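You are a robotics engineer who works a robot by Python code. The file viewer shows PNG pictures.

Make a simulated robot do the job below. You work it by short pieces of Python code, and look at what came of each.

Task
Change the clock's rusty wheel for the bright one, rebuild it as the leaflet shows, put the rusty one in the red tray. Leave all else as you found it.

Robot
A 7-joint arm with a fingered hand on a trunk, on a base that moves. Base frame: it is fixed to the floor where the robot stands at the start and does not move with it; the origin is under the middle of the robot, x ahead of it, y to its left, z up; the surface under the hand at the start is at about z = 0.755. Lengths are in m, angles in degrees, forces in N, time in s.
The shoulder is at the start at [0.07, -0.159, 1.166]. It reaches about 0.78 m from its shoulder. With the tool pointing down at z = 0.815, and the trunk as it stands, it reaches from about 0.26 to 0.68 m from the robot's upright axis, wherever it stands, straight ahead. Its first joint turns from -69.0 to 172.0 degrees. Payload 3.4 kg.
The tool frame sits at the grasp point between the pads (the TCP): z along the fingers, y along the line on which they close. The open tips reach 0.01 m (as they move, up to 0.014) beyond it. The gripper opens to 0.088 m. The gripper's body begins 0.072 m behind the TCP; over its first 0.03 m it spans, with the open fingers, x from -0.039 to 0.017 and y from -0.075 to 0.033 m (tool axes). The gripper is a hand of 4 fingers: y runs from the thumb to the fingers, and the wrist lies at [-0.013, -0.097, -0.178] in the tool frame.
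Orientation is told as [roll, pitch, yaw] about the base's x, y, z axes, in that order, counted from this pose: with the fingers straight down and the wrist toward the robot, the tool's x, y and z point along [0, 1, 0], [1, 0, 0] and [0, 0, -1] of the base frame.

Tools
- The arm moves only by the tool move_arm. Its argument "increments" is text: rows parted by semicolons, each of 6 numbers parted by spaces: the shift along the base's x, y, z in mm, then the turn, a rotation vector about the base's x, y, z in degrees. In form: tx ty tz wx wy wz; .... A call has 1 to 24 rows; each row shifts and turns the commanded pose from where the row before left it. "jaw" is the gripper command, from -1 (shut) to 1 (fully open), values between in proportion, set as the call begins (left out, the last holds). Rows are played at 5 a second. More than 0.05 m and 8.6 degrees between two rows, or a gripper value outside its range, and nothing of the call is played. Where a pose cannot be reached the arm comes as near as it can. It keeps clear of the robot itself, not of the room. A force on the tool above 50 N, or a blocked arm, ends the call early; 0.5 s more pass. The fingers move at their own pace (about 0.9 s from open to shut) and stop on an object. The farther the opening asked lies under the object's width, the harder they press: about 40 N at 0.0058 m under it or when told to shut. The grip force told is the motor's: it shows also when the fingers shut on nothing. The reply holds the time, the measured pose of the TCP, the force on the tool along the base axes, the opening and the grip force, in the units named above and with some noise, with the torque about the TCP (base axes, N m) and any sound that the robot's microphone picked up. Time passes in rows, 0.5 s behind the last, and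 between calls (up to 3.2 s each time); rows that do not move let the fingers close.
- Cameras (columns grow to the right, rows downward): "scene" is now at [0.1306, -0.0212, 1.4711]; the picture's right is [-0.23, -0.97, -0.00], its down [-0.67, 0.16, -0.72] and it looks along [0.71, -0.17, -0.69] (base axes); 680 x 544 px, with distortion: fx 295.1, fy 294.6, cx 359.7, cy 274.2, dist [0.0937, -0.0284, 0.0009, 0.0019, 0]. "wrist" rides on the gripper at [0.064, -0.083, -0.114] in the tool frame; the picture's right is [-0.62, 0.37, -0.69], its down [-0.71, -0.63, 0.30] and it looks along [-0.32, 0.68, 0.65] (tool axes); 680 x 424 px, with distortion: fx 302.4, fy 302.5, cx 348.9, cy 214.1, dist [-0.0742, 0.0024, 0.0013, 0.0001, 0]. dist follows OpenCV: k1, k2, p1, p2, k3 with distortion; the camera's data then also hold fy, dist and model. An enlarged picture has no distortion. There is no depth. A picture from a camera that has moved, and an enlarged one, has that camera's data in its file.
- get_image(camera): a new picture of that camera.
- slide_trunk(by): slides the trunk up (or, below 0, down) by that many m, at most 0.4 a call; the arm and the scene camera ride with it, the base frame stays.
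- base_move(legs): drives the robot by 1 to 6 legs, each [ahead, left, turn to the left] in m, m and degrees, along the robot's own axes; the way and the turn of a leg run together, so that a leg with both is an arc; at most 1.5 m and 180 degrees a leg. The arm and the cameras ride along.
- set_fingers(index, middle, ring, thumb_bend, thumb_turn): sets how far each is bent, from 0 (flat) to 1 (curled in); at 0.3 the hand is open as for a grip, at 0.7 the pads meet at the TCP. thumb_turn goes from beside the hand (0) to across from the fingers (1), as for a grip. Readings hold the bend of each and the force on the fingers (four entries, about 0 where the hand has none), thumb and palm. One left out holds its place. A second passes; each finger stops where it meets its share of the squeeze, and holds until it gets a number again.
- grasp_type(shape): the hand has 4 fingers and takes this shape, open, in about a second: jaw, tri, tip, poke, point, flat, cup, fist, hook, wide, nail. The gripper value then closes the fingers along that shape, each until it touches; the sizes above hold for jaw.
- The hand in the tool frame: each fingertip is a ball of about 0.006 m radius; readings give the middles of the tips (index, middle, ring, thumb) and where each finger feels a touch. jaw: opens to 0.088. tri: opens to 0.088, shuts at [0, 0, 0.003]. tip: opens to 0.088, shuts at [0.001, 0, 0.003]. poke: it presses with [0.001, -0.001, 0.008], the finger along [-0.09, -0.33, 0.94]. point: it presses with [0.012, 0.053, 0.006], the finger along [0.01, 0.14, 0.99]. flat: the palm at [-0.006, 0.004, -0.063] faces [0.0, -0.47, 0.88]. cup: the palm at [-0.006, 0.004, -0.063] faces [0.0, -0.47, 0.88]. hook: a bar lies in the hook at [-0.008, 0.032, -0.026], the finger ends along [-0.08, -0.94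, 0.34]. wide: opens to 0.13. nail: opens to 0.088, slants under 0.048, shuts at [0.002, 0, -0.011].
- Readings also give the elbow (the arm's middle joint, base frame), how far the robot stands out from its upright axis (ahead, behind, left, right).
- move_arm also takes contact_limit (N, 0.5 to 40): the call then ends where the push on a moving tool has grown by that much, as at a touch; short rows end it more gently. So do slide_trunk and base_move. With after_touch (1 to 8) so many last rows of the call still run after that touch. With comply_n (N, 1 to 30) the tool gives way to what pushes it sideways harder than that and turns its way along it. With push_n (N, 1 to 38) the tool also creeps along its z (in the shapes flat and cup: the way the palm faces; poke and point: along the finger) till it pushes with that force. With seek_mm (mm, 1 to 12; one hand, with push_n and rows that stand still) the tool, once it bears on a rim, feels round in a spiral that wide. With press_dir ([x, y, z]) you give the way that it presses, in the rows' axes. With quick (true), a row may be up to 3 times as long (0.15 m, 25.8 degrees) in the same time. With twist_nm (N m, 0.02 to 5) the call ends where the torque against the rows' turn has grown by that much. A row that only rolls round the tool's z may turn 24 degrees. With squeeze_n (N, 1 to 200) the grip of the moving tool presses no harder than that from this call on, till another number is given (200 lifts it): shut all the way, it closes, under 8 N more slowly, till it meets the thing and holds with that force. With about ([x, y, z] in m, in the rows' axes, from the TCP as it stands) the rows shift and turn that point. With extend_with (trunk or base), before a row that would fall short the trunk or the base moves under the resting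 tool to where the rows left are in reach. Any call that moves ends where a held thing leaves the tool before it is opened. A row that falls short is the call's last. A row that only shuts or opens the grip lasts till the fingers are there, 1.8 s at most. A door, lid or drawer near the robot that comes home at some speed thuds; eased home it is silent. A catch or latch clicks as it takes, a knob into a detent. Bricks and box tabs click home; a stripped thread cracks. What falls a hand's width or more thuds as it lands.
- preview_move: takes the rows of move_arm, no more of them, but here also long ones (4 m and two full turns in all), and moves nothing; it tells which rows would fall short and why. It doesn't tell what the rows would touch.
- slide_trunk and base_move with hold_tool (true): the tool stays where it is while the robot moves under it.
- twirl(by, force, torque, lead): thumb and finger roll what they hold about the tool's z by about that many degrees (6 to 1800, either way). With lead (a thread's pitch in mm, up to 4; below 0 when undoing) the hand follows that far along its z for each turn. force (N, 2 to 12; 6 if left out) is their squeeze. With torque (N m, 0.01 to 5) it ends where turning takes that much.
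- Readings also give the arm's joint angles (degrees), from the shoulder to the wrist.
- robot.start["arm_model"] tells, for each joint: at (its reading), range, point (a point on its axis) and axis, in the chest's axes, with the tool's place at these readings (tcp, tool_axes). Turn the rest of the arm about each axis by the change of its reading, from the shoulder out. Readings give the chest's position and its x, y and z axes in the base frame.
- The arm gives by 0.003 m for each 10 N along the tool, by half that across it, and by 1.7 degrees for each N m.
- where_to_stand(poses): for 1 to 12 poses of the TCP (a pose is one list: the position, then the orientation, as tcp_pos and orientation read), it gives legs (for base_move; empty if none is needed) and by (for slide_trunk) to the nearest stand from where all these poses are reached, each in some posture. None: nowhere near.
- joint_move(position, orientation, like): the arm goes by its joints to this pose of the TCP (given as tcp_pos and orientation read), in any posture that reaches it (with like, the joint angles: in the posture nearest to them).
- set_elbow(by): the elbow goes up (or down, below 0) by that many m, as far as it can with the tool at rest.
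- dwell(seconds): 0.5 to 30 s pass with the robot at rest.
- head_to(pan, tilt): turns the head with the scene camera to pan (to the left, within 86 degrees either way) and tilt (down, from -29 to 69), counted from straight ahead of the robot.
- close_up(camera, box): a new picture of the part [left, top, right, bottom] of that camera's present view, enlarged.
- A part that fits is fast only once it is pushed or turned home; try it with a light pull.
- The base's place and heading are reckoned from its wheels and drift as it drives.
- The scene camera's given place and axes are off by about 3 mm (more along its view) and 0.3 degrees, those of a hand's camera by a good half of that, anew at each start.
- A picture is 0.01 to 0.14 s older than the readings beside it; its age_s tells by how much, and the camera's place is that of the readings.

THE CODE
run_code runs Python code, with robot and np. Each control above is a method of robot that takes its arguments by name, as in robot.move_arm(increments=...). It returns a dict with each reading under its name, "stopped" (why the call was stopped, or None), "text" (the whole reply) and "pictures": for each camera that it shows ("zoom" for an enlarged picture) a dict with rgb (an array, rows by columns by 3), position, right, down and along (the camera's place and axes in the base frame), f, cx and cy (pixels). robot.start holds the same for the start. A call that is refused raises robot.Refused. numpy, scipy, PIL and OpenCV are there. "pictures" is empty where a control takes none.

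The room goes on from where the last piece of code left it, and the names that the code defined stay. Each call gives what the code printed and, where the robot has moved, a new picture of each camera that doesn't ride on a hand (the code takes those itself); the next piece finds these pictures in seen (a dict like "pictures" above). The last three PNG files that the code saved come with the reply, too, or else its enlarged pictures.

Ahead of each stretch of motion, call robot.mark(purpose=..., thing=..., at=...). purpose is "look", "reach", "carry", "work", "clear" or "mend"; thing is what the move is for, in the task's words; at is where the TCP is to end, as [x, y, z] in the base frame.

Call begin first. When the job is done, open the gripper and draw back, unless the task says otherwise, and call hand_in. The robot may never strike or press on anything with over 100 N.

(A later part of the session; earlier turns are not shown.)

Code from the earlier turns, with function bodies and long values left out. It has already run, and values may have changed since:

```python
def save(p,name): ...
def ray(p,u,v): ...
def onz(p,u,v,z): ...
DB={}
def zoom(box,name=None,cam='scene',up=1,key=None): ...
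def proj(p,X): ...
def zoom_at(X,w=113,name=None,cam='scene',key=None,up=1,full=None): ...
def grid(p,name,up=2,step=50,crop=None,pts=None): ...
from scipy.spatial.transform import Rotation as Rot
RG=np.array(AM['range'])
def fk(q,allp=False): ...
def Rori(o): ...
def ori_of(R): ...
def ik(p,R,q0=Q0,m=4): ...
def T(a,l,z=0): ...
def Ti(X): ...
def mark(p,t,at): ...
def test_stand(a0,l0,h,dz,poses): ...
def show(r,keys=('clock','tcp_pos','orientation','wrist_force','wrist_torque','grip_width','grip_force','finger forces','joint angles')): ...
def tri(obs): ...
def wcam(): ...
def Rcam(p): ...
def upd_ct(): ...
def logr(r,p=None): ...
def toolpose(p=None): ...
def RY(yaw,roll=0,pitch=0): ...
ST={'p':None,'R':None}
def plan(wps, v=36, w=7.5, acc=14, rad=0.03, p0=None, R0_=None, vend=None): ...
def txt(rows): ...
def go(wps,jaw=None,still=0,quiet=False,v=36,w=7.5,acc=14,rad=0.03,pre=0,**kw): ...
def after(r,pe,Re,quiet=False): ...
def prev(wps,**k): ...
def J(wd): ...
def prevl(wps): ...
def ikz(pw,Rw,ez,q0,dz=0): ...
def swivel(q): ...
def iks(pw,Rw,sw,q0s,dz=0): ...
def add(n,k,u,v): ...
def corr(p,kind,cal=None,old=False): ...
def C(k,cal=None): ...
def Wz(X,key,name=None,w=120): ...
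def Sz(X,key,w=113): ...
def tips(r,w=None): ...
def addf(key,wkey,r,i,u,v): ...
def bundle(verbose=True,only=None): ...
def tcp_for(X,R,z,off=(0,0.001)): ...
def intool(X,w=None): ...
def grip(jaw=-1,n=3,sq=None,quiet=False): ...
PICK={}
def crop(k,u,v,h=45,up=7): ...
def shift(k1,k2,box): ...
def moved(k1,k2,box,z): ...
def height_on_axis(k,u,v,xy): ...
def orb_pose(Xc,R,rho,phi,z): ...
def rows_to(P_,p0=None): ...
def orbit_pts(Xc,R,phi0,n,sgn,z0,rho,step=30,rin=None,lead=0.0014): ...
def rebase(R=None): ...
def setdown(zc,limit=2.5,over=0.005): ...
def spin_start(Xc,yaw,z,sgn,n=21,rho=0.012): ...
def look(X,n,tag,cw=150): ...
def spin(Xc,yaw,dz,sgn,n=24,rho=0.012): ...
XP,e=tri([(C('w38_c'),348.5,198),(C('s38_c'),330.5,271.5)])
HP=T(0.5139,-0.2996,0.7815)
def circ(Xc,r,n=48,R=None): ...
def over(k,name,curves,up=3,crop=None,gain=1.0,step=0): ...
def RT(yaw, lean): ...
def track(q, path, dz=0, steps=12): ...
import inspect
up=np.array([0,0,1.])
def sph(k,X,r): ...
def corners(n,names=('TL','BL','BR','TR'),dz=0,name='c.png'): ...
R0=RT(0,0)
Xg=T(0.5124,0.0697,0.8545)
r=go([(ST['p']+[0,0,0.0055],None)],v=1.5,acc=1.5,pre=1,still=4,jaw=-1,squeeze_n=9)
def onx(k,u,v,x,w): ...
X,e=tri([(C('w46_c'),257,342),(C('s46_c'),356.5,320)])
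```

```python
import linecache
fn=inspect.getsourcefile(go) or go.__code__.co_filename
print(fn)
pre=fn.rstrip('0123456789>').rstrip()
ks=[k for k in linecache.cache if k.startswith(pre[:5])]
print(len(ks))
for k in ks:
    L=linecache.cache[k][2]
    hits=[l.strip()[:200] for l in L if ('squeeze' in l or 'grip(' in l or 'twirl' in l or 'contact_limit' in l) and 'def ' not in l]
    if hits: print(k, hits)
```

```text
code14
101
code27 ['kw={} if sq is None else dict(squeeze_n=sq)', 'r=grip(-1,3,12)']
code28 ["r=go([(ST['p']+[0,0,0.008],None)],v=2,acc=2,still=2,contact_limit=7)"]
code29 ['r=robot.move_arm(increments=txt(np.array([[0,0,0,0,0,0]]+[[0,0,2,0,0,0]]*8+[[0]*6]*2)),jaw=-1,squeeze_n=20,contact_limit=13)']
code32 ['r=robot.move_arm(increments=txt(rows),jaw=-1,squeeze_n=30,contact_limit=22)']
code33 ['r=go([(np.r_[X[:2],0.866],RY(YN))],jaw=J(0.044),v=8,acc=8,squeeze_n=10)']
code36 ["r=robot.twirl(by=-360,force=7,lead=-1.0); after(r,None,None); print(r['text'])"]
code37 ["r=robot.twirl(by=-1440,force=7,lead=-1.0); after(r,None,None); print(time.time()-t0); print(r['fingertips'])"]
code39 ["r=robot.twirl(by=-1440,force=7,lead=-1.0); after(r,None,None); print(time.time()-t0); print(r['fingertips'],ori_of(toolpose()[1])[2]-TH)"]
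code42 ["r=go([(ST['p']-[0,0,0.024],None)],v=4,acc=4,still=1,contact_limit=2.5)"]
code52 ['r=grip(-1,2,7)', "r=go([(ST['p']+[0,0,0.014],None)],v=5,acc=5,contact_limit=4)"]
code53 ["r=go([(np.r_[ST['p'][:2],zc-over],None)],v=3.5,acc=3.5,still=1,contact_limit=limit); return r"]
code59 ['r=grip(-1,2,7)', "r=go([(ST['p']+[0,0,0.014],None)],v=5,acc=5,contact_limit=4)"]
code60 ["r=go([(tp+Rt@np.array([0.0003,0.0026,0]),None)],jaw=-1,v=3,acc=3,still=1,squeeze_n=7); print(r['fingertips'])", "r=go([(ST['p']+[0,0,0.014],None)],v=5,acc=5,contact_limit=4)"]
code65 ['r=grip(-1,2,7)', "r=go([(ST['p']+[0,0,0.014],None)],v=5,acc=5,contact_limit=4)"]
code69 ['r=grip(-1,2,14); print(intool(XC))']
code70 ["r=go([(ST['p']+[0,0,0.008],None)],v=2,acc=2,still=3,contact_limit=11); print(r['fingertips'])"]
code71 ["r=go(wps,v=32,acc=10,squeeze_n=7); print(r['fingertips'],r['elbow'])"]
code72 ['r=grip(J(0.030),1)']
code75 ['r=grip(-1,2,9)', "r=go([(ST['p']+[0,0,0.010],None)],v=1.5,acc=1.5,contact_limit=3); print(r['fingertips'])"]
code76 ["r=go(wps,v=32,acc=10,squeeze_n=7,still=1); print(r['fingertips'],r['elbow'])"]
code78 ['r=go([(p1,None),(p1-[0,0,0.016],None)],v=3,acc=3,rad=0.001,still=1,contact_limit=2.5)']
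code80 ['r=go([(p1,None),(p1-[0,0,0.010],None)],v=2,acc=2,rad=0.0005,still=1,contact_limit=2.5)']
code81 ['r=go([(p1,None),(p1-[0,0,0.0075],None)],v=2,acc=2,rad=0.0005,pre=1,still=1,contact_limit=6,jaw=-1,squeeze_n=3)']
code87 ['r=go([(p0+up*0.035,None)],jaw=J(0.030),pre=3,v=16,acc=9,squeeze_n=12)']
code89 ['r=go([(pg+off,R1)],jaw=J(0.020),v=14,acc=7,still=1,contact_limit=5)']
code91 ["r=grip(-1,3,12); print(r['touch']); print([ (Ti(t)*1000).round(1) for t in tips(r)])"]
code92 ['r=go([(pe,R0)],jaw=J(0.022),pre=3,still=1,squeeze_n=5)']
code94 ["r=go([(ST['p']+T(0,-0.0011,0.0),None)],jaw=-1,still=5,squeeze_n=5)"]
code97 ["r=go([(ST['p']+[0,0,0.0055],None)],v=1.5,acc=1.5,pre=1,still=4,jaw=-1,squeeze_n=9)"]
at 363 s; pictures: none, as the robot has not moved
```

```python
print('HP',HP if not hasattr(HP,'items') else {k:(Ti(v)*1000).round(1) for k,v in HP.items()})
XPw=T(0.5131,0.0692,0.8625)
pe=tcp_for(XPw,R0,0.8490,off=(-0.0005,0.0003))
H2=T(0.457,-0.299,0.783)
print(prevl([(pe+up*0.025,R0),(pe,R0),(pe+up*0.04,R0),(T(0.47,-0.15,0.885),R0),(H2+up*0.025,R0),(H2,R0)]))
mark('reach','hour hand',pe)
r=go([(pe+up*0.024,R0)],jaw=J(0.034),pre=1,v=8,acc=6,squeeze_n=4)
r=robot.grasp_type(shape='tri'); after(r,ST['p'],ST['R']); print(r['fingertips'])
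r=go([(pe,R0)],jaw=J(0.026),v=8,acc=6,still=1,contact_limit=2.5)
print(r['fingertips']); print([ (Ti(t)*1000).round(1) for t in tips(r)])
DB['w54']=ST['w']; Wz(np.r_[XPw[:2],0.852],'w54_c',w=115); grid(DB['w54_c'],'a.png',up=1.5,pts=proj(C('w54_c'),np.vstack([tips(r),XPw])))
```

```text
HP [ 0.44875046 -0.39048226  0.7815    ]
every row is in reach
table pose [512.8  69.6 872.7] err [ 0.  -0.1 -0.3] rot err [ 0.18  0.19 -0.1 ]
clock: 367.0 | wrist_force: [-0.6, 0.3, -0.4] | wrist_torque: [-0.02, -0.05, -0.03] | grip_width: 0.034 | grip_force: 0.1 | finger forces: [0.0, 0.0, 0.0, 0.0, 0.1, 0.0] | joint angles: [108.5, 24.4, 46.6, 129.7, 40.9, 66.9, -57.0] | stopped: None
   > joints allow a turn about the tool's z of: [280.0, -250.0]
table pose [512.6  69.5 872.6] err [-0.2 -0.2 -0.4] rot err [ 0.19  0.2  -0.1 ]
clock: 367.9 | wrist_force: [-0.6, -1.0, -0.6] | wrist_torque: [0.0, 0.05, -0.02] | grip_width: 0.0788 | grip_force: 0.1 | finger forces: [0.0, 0.0, 0.0, 0.0, 0.1, 0.1] | joint angles: [108.5, 24.5, 46.6, 129.7, 40.8, 66.9, -57.0] | stopped: None
[[0.0067, 0.0494, 0.002], [-0.0068, 0.0452, 0.0039], [-0.0209, -0.006, -0.0463], [0.0002, -0.0499, 0.0009]]
table pose [513.   70.  849.6] err [0.2 0.3 0.6] rot err [ 0.26  0.38 -0.26]
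clock: 370.0 | wrist_force: [0.4, -0.5, 0.6] | wrist_torque: [-0.02, 0.03, 0.0] | grip_width: 0.0253 | grip_force: 0.0 | finger forces: [0.1, 0.0, 0.0, 0.1, 0.0, 0.1] | joint angles: [104.9, 22.9, 44.9, 127.3, 37.0, 66.6, -54.9] | stopped: None
   > joints allow a turn about the tool's z of: [280.0, -250.0]
[[0.007, 0.0184, 0.0035], [-0.0078, 0.0188, 0.003], [-0.0211, -0.0062, -0.0452], [-0.0001, -0.0201, 0.0027]]
[array([531.4,  77. , 846. ]), array([531.7,  62.2, 846.4]), array([507. ,  48.8, 894.8]), array([492.8,  70. , 847. ])]
at 370 s; pictures: scene, a.png
```

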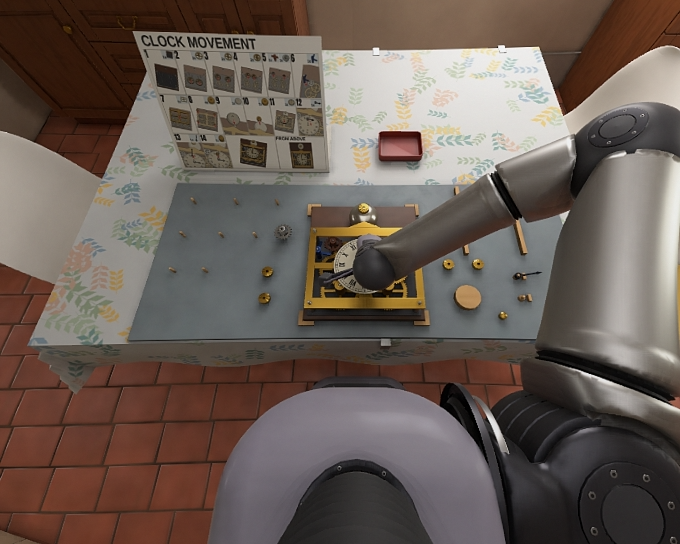

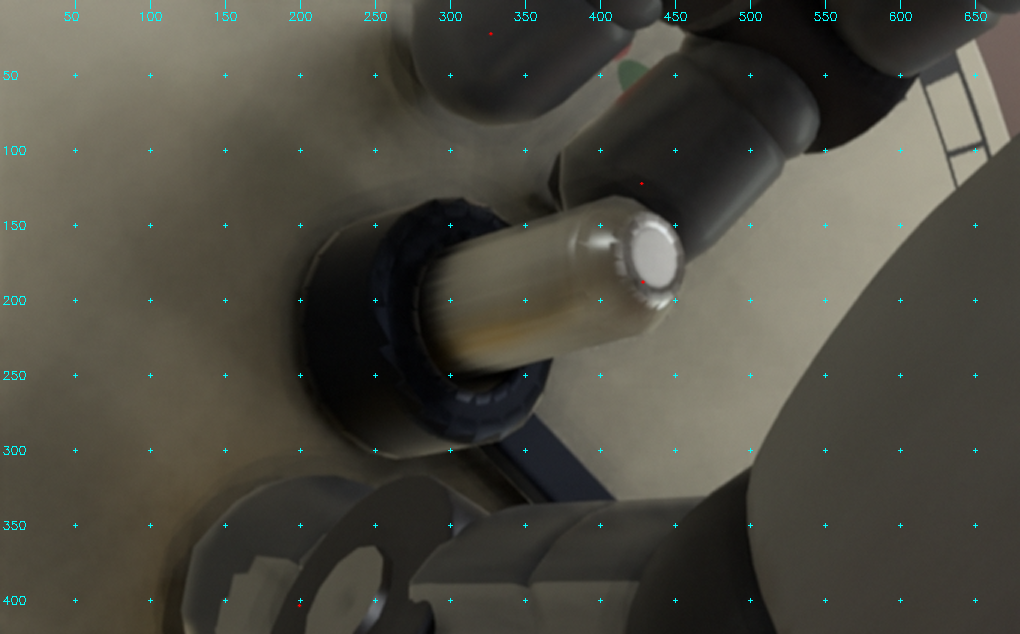

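```python
k='w54_c'
for z in (0.862,0.8631,0.864): print(z,(Ti(onz(C(k),435,171,z))*1000).round(1))
Xp=onz(C(k),435,171,0.8628); print(intool(Xp))
over(k,'a.png',[circ(np.r_[Xp[:2],0.8628],0.002),circ(np.r_[Xp[:2],0.860],0.004),circ(np.r_[Xp[:2],0.8468],0.004),circ(np.r_[Xp[:2],0.8468],0.00725),circ(np.r_[Xp[:2],0.8395],0.00725)],up=3,crop=(160,80,500,350))
```

```text
0.862 [515.3  69.  862. ]
0.8631 [514.4  69.7 863.1]
0.864 [513.6  70.3 864. ]
[ -0.48   1.55 -13.24]
at 370 s; pictures: a.png
```

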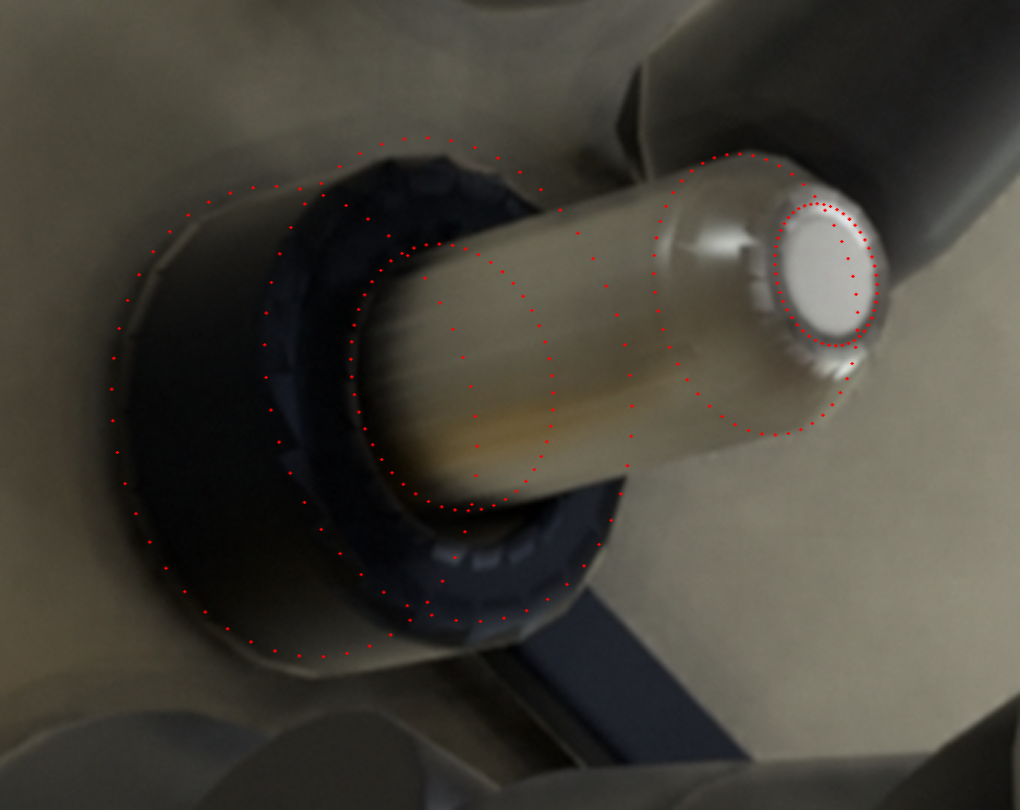

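```python
r=go([(ST['p']+T(0.0008,0,-0.0011),None)],jaw=-1,still=4,squeeze_n=4)
print(r['fingertips'],r['touch'])
PICK['hour']=(Ti(toolpose()[0]),0)
DB['w55']=ST['w']; Wz(np.r_[XPw[:2],0.852],'w55_c',w=115); grid(DB['w55_c'],'a.png',up=1.5)
mark('carry','hour hand',H2)
r=go([(ST['p']+up*0.010,None)],v=2.5,acc=2.5,contact_limit=3)
print(r['fingertips'],r['touch'])
DB['w56']=ST['w']; Wz(np.r_[XPw[:2],0.858],'w56_c',w=115); grid(DB['w56_c'],'b.png',up=1.5)
```

```text
table pose [513.4  68.2 848.5] err [-0.2 -1.5  0.6] rot err [ 0.24  0.31 -0.21]
clock: 371.6 | wrist_force: [-1.9, -0.7, 1.0] | wrist_torque: [0.02, 0.01, -0.01] | grip_width: 0.0073 | grip_force: 4.0 | finger forces: [1.8, 2.3, 0.0, 0.1, 5.3, 0.0] | joint angles: [104.8, 22.9, 44.8, 127.1, 36.9, 66.5, -54.9] | stopped: None
   > mean force: [-0.72, 0.03, 0.61]
   > touch: [[0.0051, 0.0066, 0.0031], [-0.0057, 0.0057, 0.0033], -, [0.0, -0.0062, 0.0035]]
   > joints allow a turn about the tool's z of: [280.0, -250.0]
[[0.0068, 0.011, 0.0023], [-0.007, 0.0097, 0.0022], [-0.0221, -0.0067, -0.0496], [-0.0002, -0.0096, 0.0024]] [[0.0051, 0.0066, 0.0031], [-0.0057, 0.0057, 0.0033], None, [0.0, -0.0062, 0.0035]]
table pose [512.7  69.4 857.8] err [-0.9 -0.3 -0.1] rot err [ 0.22  0.29 -0.2 ]
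clock: 373.1 | wrist_force: [-1.3, 0.5, -0.6] | wrist_torque: [-0.03, -0.01, -0.02] | grip_width: 0.0071 | grip_force: 4.1 | finger forces: [1.6, 2.1, 0.1, 0.0, 4.8, 0.1] | joint angles: [106.4, 23.3, 45.3, 128.1, 38.5, 66.5, -55.5] | stopped: None
   > touch: [[0.0049, 0.0055, 0.0031], [-0.0052, 0.0062, 0.0022], -, [0.0002, -0.006, 0.0026]]
   > joints allow a turn about the tool's z of: [280.0, -250.0]
[[0.0076, 0.0101, 0.003], [-0.007, 0.0097, 0.0022], [-0.0202, -0.0053, -0.0516], [-0.0002, -0.0096, 0.0024]] [[0.0049, 0.0055, 0.0031], [-0.0052, 0.0062, 0.0022], None, [0.0002, -0.006, 0.0026]]
at 373 s; pictures: scene, a.png, b.png
```

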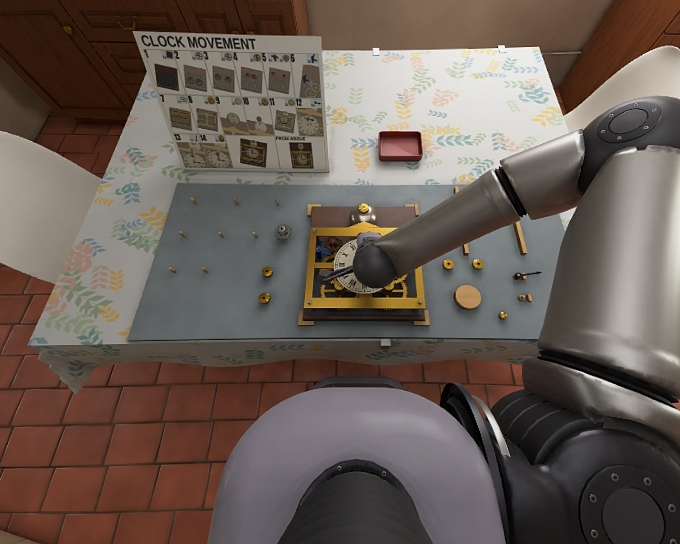

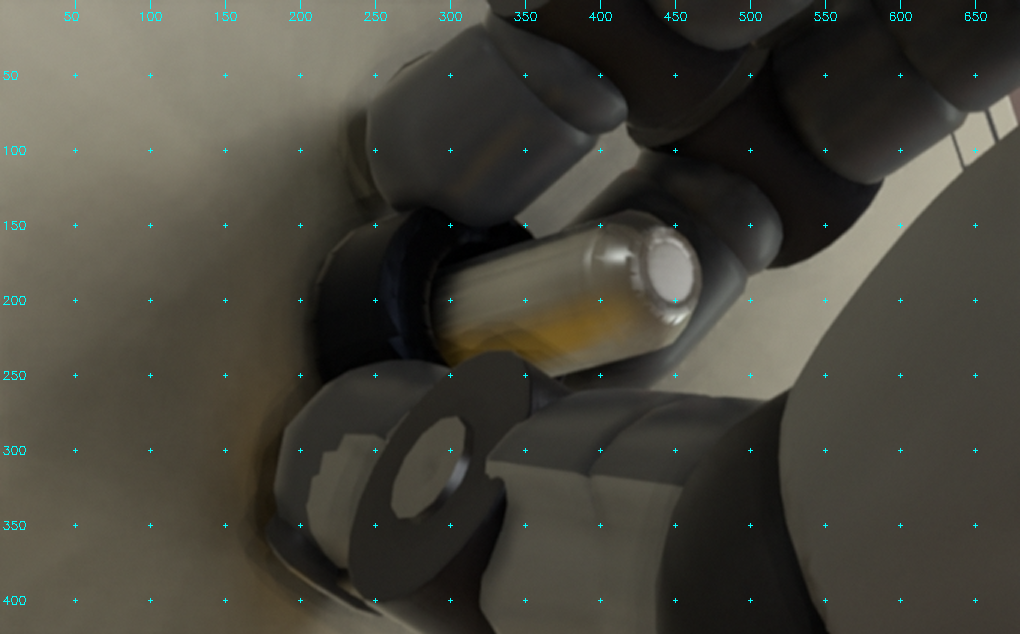

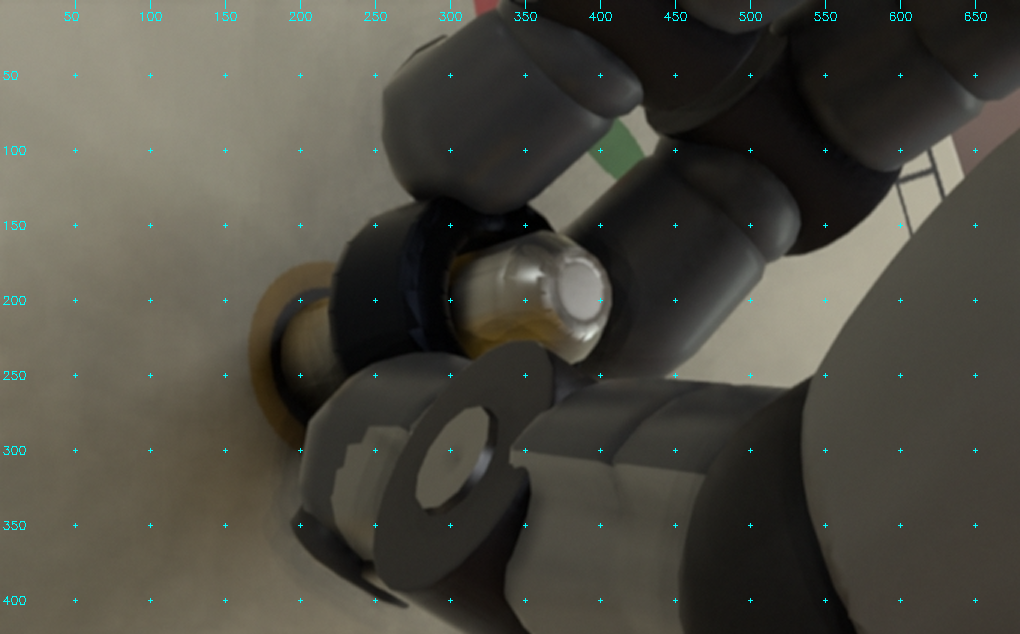

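```python
grid(DB['s2_rest'],'a.png',up=2,step=50)
p=Sz(T(0.485,-0.299,0.78),'s56_h',w=113); grid(p,'b.png',up=4,step=20,crop=(200,150,500,400))
print(p['rgb'].shape)
```

```text
(545, 680, 3)
at 373 s; pictures: a.png, b.png
```

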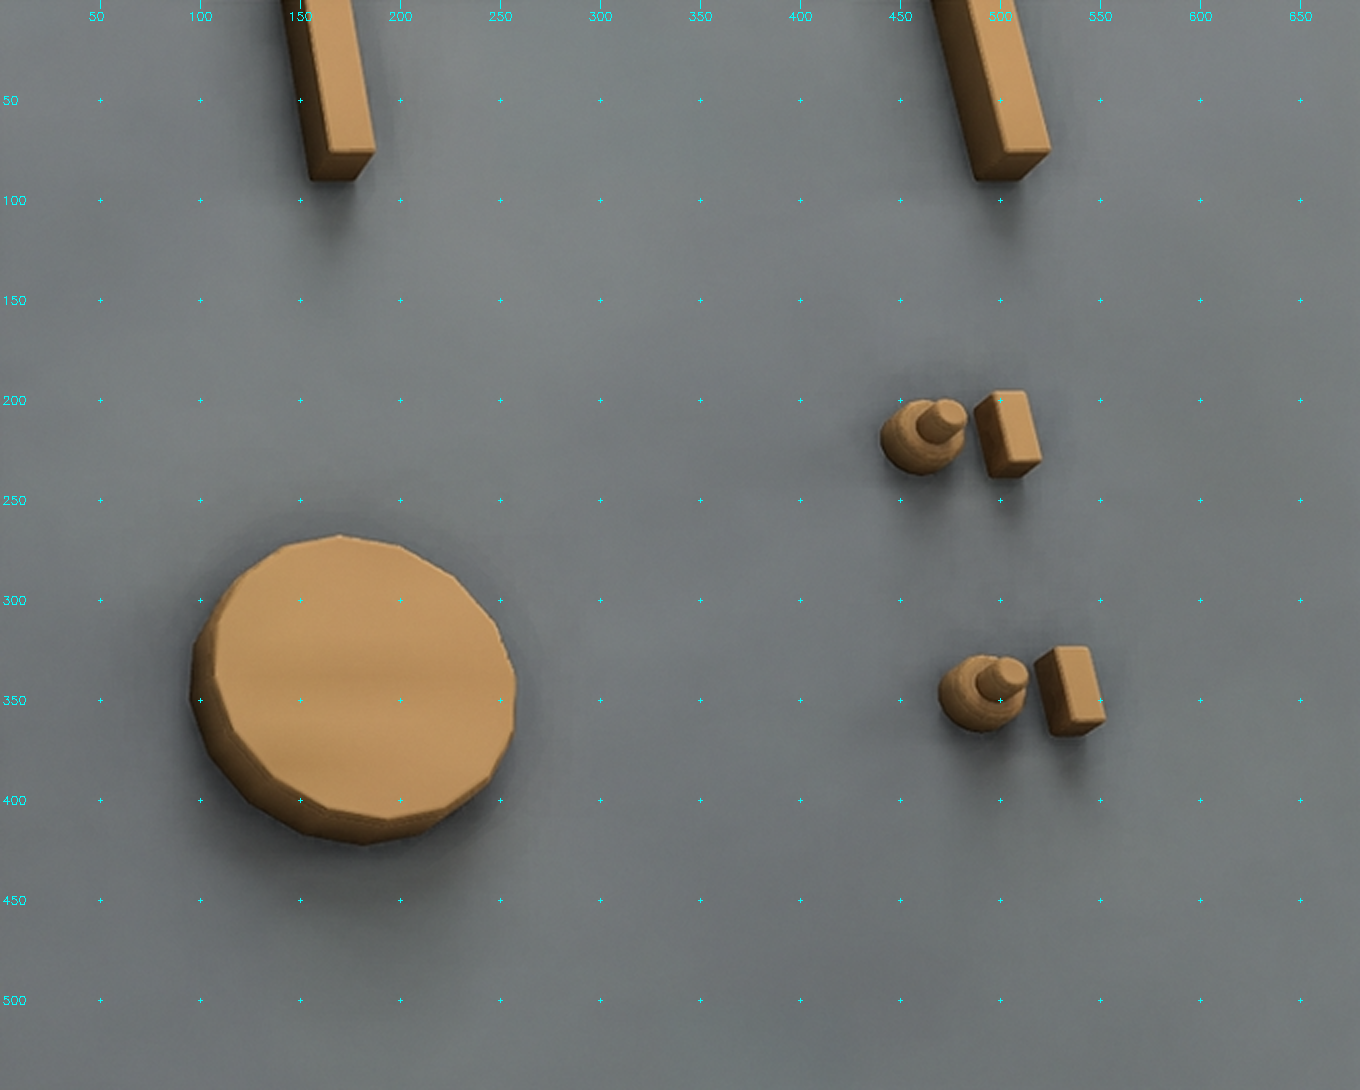

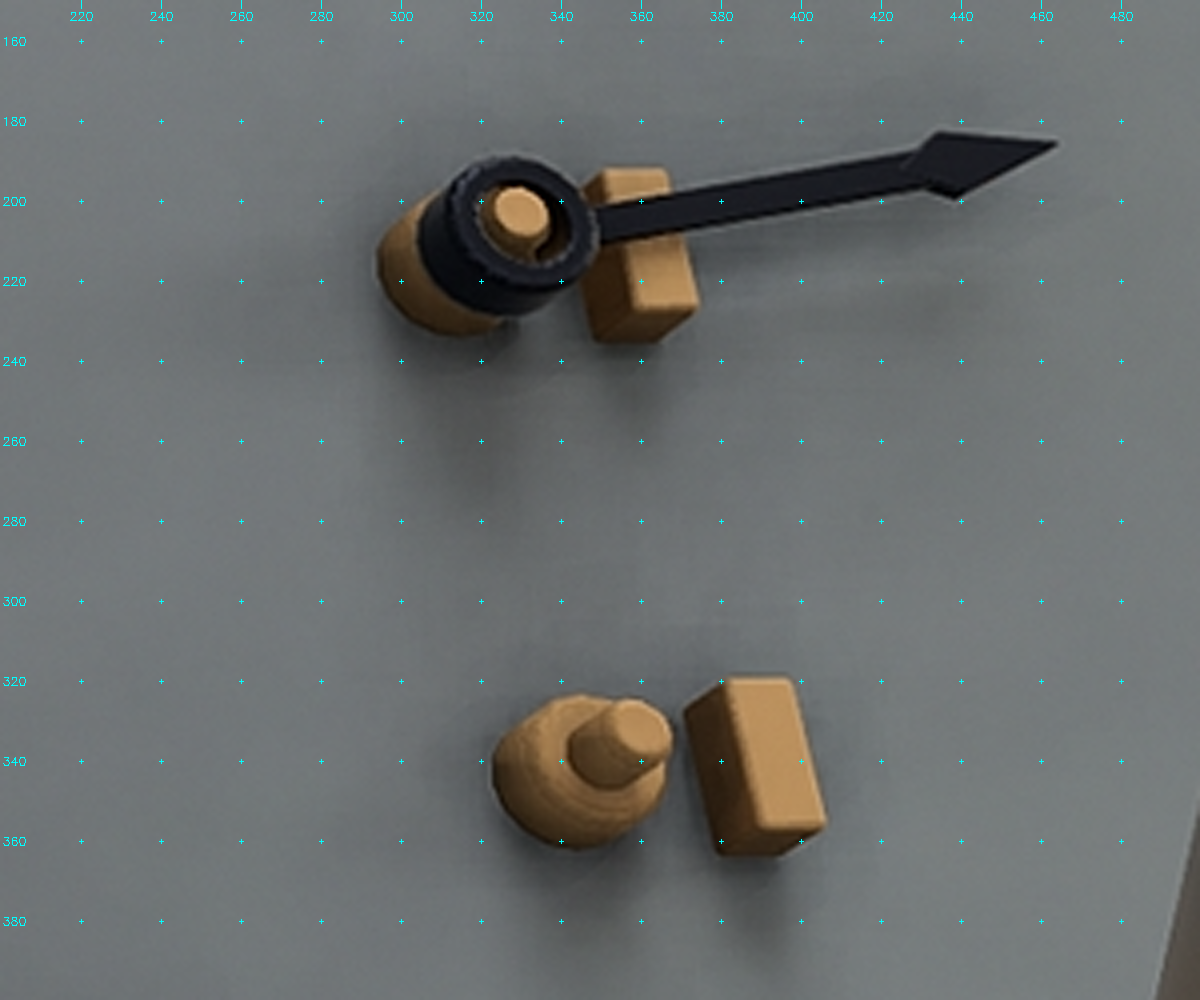

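```python
k='s56_h'
A=onz(C(k),329.7,202.3,0.7815); B=onz(C(k),359,332,0.7815); print(Ti(A)*1000,Ti(B)*1000,Ti(HP)*1000)
HP2=HP+(B-A); print(Ti(HP2)*1000)
k='s2_rest'
top=[(169.5,267.5),(199,273),(226.5,289),(247,312),(258,340),(256,367),(244,389.5),(221.5,405),(194,409),(164.5,403.5),(137.5,388),(117,365),(107,337.5),(109,311),(121,288),(142,273)]
bot=[(95,347),(104.5,376),(124.5,401),(152,417),(181.5,422.5)]
def fitc(P):
    A_=np.c_[2*P[:,:2],np.ones(len(P))]; s=np.linalg.lstsq(A_,(P[:,:2]**2).sum(1),rcond=None)[0]; return s[:2],np.sqrt(s[2]+s[0]**2+s[1]**2)
for zt in (0.776,0.778,0.780,0.782):
    P=np.array([Ti(onz(C(k),u,v,zt)) for u,v in top])*1000; c,rr=fitc(P)
    Pb=np.array([Ti(onz(C(k),u,v,0.768)) for u,v in bot])*1000
    print(zt,c.round(1),round(rr,1),(np.linalg.norm(Pb[:,:2]-c,axis=1)).round(1))
for (u,v),(u2,v2) in (((164.5,75),(155,89.5)),((502.5,75),(488,89.5))):
    Xb_=onz(C(k),u2,v2,0.768); print('rail',Ti(Xb_)*1000,height_on_axis(k,u,v,Xb_))
```

```text
[ 514.78209794 -300.52176045  781.5       ] [ 459.56771961 -300.03459538  781.5       ] [ 513.9 -299.6  781.5]
[ 458.68562167 -299.11283493  781.5       ]
0.776 [ 461.4 -176.6] 29.3 [31.9 32.5 33.  32.7 32.1]
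0.778 [ 460.7 -175.8] 29.2 [31.1 31.5 31.9 31.8 31.4]
0.78 [ 460. -175.] 29.1 [30.3 30.5 30.8 30.8 30.6]
0.782 [ 459.3 -174.2] 29.0 [29.6 29.5 29.8 29.8 29.9]
rail [ 574.75496498 -184.71219392  768.        ] (np.float64(780.6824192219508), np.float64(0.14823432430239933))
rail [ 574.70996224 -324.76118568  768.        ] (np.float64(780.5903548873608), np.float64(0.18792692958444693))
at 373 s; pictures: none, as the robot has not moved
```

```python
ph=tcp_for(HP2,R0,0.7955,off=(-0.0002,0.0009))
p0=ST['p'].copy()
wps=[(p0+up*0.032,None),(np.r_[T(0.475,-0.17,0)[:2],0.888],None),(ph+up*0.035,None),(ph,None)]
prev(wps,v=34,acc=10)
r=go(wps,v=34,acc=10,rad=0.05,still=1); print(r['fingertips'],r['elbow'])
look(HP2+up*0.004,57,'h',cw=115)
```

```text
17 every row is in reach
fingertips at the last pose, as now bent (base frame): [[0.405, -0.374, 0.792], [0.402, -0.389, 0.792], [0.385, -0.4, 0.848], [0.384, -0.378, 0.793]]
table pose [ 457.  -297.5  795.1] err [-0.8  1.4 -0.4] rot err [ 0.12  0.19 -0.05]
clock: 377.7 | wrist_force: [-0.1, 0.2, -0.2] | wrist_torque: [0.01, 0.03, -0.01] | grip_width: 0.0053 | grip_force: 4.0 | finger forces: [2.1, 2.3, 0.0, 0.0, 3.9, 0.1] | joint angles: [159.0, 70.7, -38.3, 114.8, -27.5, 16.4, -48.3] | stopped: None
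   > touch: [[0.005, 0.0059, 0.0028], [-0.0064, 0.0063, 0.0026], -, [0.0, -0.0051, 0.0028]]
   > joints allow a turn about the tool's z of: [330.0, -10.0]
[[0.0062, 0.0094, 0.0019], [-0.007, 0.0097, 0.0022], [-0.0215, -0.0044, -0.0535], [-0.0015, -0.0098, 0.0027]] [0.1559, -0.3787, 1.2338]
at 378 s; pictures: scene, a.png, b.png
```

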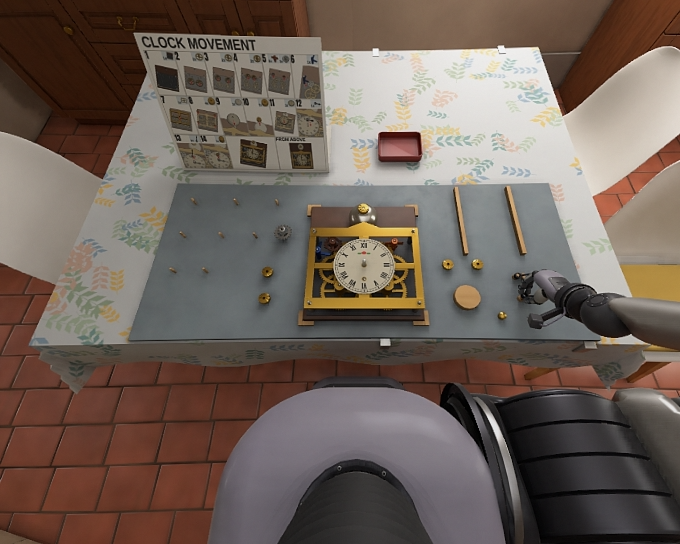

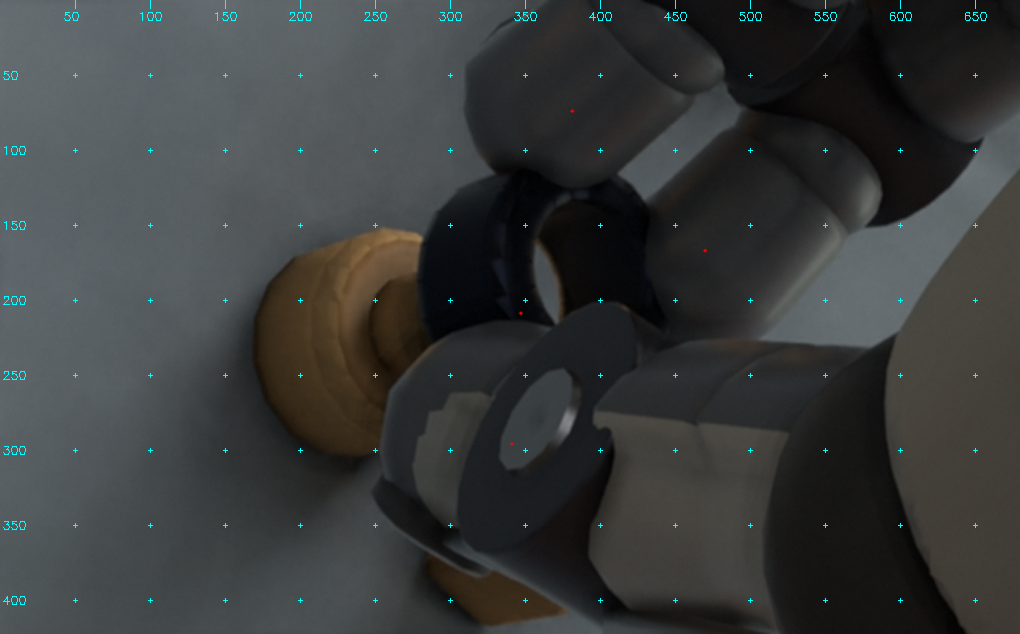

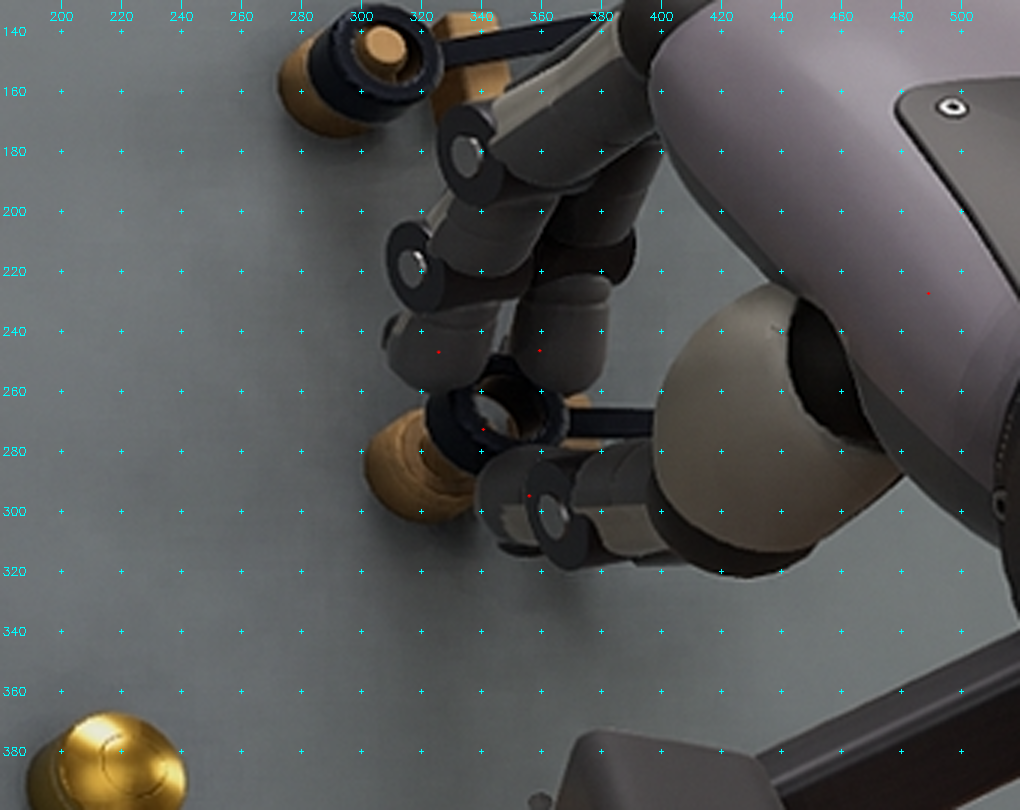

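```python
tp,Rt=toolpose(ST['w']); Hh=tp+Rt@np.array([-0.0002,0.0009,0.0017])
cv=[circ(Hh,0.00725),circ(Hh,0.0047),circ(Hh-up*0.0073,0.00725),circ(np.r_[HP2[:2],0.768],0.0075),circ(np.r_[HP2[:2],0.7745],0.0075),circ(np.r_[HP2[:2],0.7745],0.0035)]
over('w57_h','a.png',cv,up=3,crop=(150,90,480,330),gain=1.6)
over('s57_h','b.png',cv,up=9,crop=(290,235,390,315),gain=1.6)
print(Ti(Hh)*1000,Ti(HP2)*1000)
```

```text
[ 457.91828914 -297.66847114  793.4108876 ] [ 458.68562167 -299.11283493  781.5       ]
at 378 s; pictures: a.png, b.png
```

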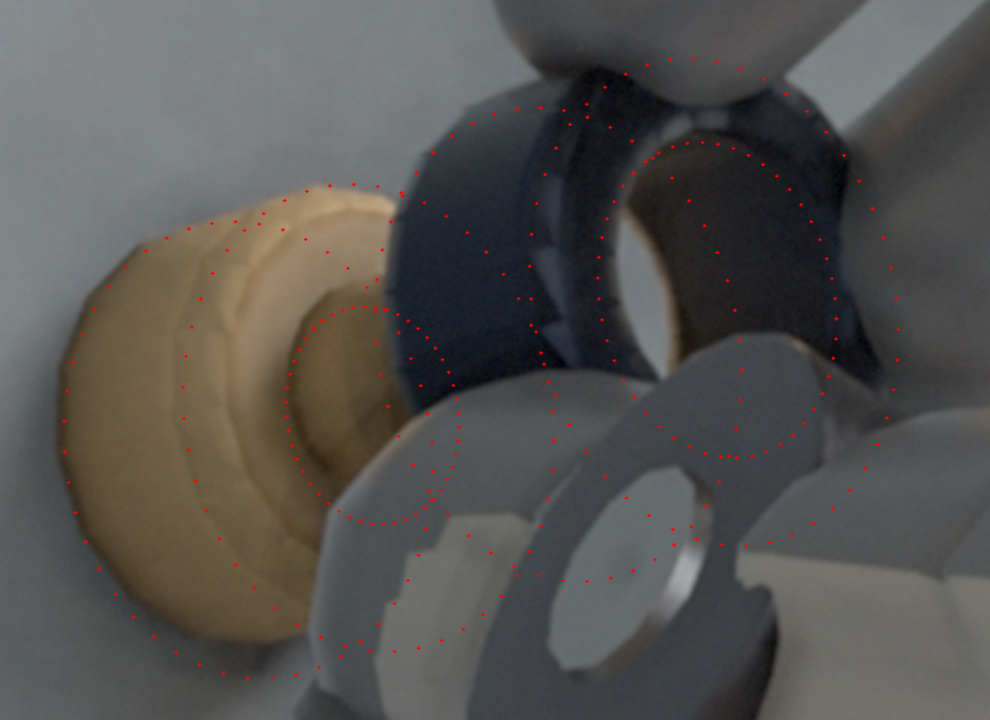

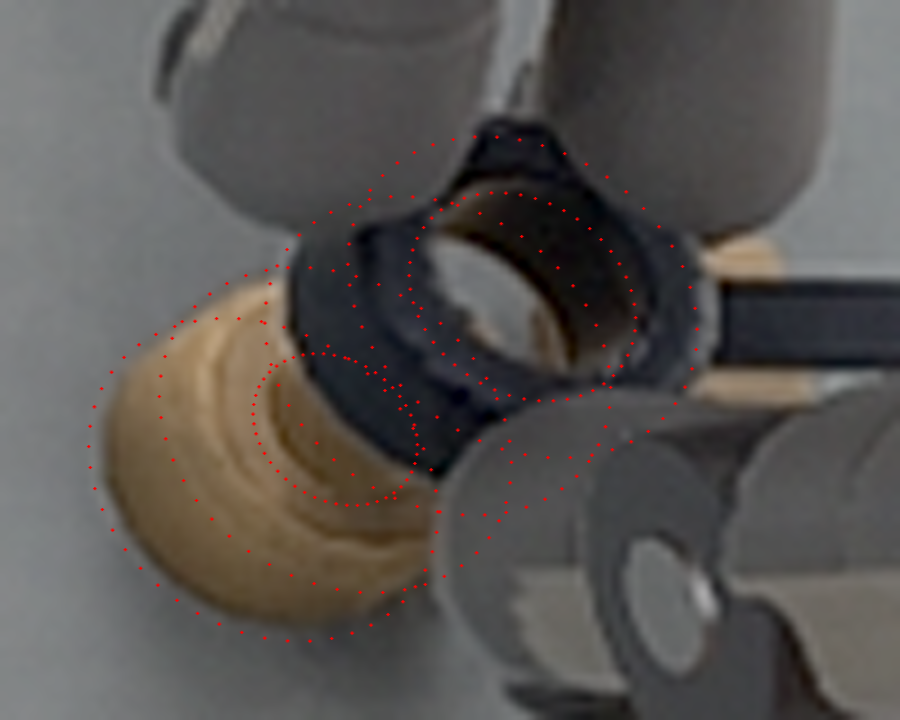

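```python
p1=ST['p']+T(0.0006,-0.0012,-0.002)
r=go([(p1,None),(np.r_[p1[:2],0.7815],None)],v=2.5,acc=2.5,rad=0.001,still=1,contact_limit=2.5)
print(r['fingertips'])
look(HP2,58,'h',cw=115)
```

```text
table pose [ 456.9 -301.   784.3] err [-1.4 -0.8  2.8] rot err [ 0.13  0.18 -0.15]
clock: 379.7 | wrist_force: [-0.1, -0.2, 1.4] | wrist_torque: [0.02, 0.04, 0.05] | grip_width: 0.0053 | grip_force: 4.2 | finger forces: [2.5, 2.5, 0.0, 0.0, 4.5, 0.0] | joint angles: [154.5, 71.2, -35.0, 113.5, -29.9, 17.0, -45.7] | stopped: stopped in row 8: the force on the tool changed by as much as was asked; the commanded pose now lies on the row's line, as far along as the tool got
   > touch: [[0.0048, 0.0063, 0.0025], [-0.0063, 0.0061, 0.003], -, [-0.0002, -0.0057, 0.0024]]
   > joints allow a turn about the tool's z of: [330.0, -10.0]
   > stopped in row 8: the force on the tool changed by as much as was asked; the commanded pose now lies on the row's line, as far along as the tool got
[[0.0062, 0.0094, 0.0019], [-0.007, 0.0097, 0.0022], [-0.0215, -0.0044, -0.0535], [-0.0015, -0.0098, 0.0027]]
at 380 s; pictures: scene, a.png, b.png
```

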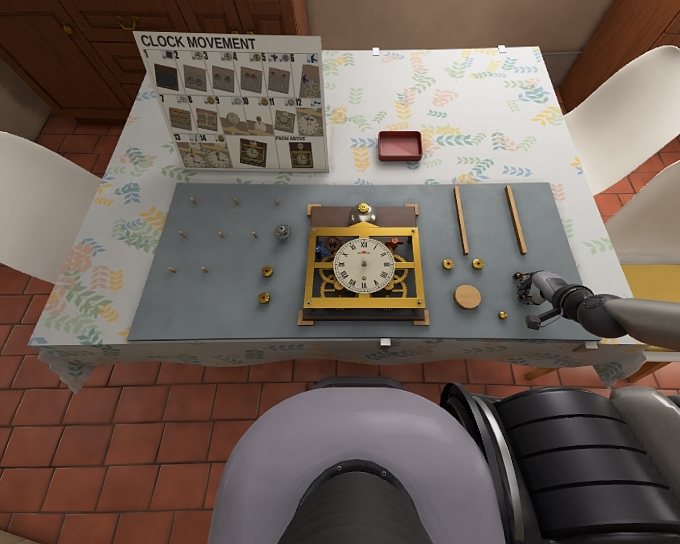

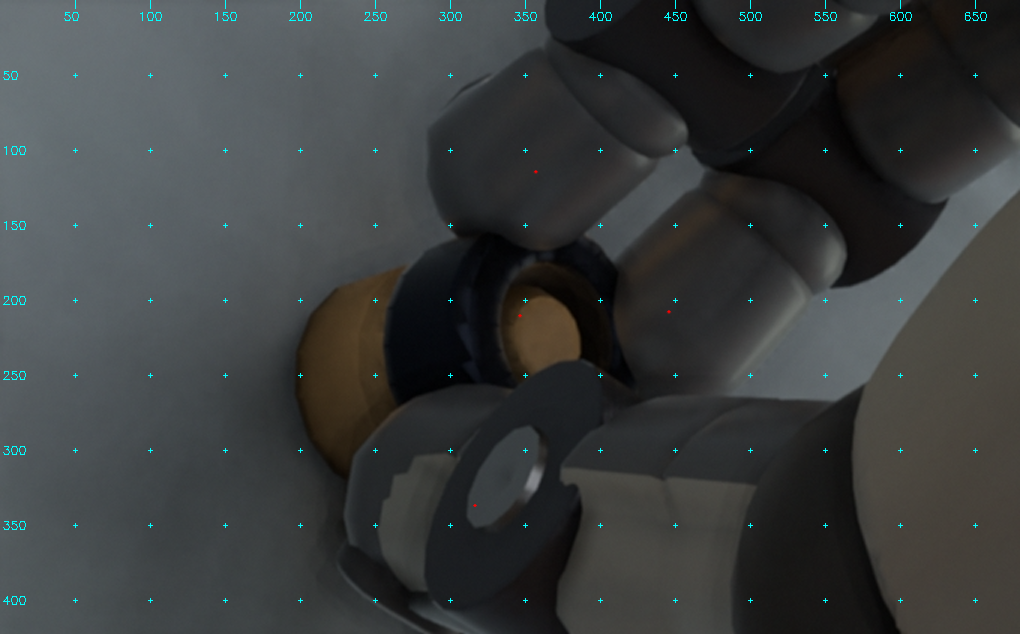

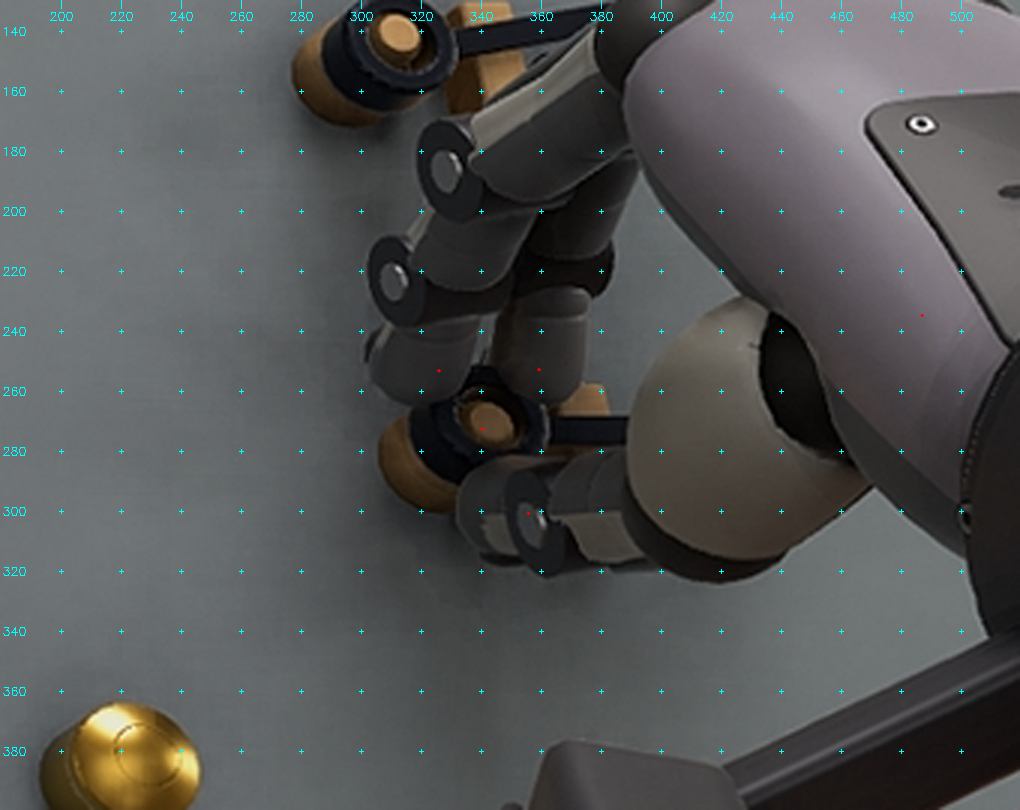

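```python
PICK['hour_rest']=(Ti(toolpose()[0]),0)
p=Sz(T(0.500,-0.005,0.835),'s58_r',w=57); grid(p,'a.png',up=2,step=50)
p=Sz(XP-up*0.02,'s58_c',w=113); grid(p,'b.png',up=2,step=50)
def RP(yaw,t):
    R=RY(yaw); return Rot.from_rotvec(-R[:,0]*np.radians(t)).as_matrix()@R
print(RP(90,45).round(2))
TT=np.array([0,-0.008,0.002])
def rad(ang): return T(np.sin(np.radians(ang)),-np.cos(np.radians(ang)),0)   # outward, ang from 3 o'clock toward 12
DC=np.r_[XP[:2],0]; DR=T(0.4595,-0.1745,0)
def thumbpose(Cc,ang,r,z,t,tt=TT):
    R=RP(90+ang,t); return Cc+rad(ang)*r+up*z-R@tt,R
a1=thumbpose(DC,-17,0.078,0.88,40); a2=thumbpose(DC,-17,0.078,0.829,40); a3=thumbpose(DC,-17,0.05,0.86,48); a4=thumbpose(DC,-17,0.05,0.90,50)
b1=thumbpose(DR,13,0.05,0.90,48); b2=thumbpose(DR,13,0.05,0.776,45)
print(robot.preview_move(increments=txt([np.r_[(q[0]-p_[0])*1000,np.degrees(Rot.from_matrix(q[1]@p_[1].T).as_rotvec())] for p_,q in zip([(ST['p'],ST['R']),(ST['p']+up*0.05,ST['R']),a1,a2,a3,a4,b1],[(ST['p']+up*0.05,ST['R']),a1,a2,a3,a4,b1,b2])]))['text'])
q=np.array(ST['last']['joint angles'])
print(RG)
for o in track(q,[(ST['p']+up*0.05,ST['R']),a1,a2,a3,a4,b1,b2]): print(o)
```

```text
[[-0.93  0.26  0.26]
 [ 0.37  0.66  0.66]
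 [-0.    0.71 -0.71]]
every row is in reach
fingertips at the last pose, as now bent (base frame): [[0.417, -0.293, 0.788], [0.431, -0.295, 0.788], [0.437, -0.346, 0.818], [0.422, -0.308, 0.774]]
[[ -66.  170.]
 [ -23.  147.]
 [-147.  147.]
 [   2.  144.]
 [-164.  164.]
 [-115.  115.]
 [-172.  172.]]
(array([167.,  63., -44., 119., -32.,  14., -39.]), np.float64(0.0), 31)
(array([ 169.,  102.,  -31.,  126., -163.,   16.,   31.]), np.float64(23.6), 83)
(array([ 169.,  110.,  -36.,  120., -163.,   17.,   23.]), np.float64(31.5), 87)
(array([ 169.,  114.,  -34.,  121., -163.,   19.,   23.]), np.float64(30.8), 95)
(array([ 169.,  110.,  -30.,  125., -163.,   20.,   28.]), np.float64(24.0), 92)
(array([ 101.,   64.,   18.,   66., -160.,  101.,   36.]), np.float64(0.0), 31)
(array([  61.,   46.,   29.,   32., -144.,  110.,   28.]), np.float64(0.0), 9)
at 380 s; pictures: scene, a.png, b.png
```

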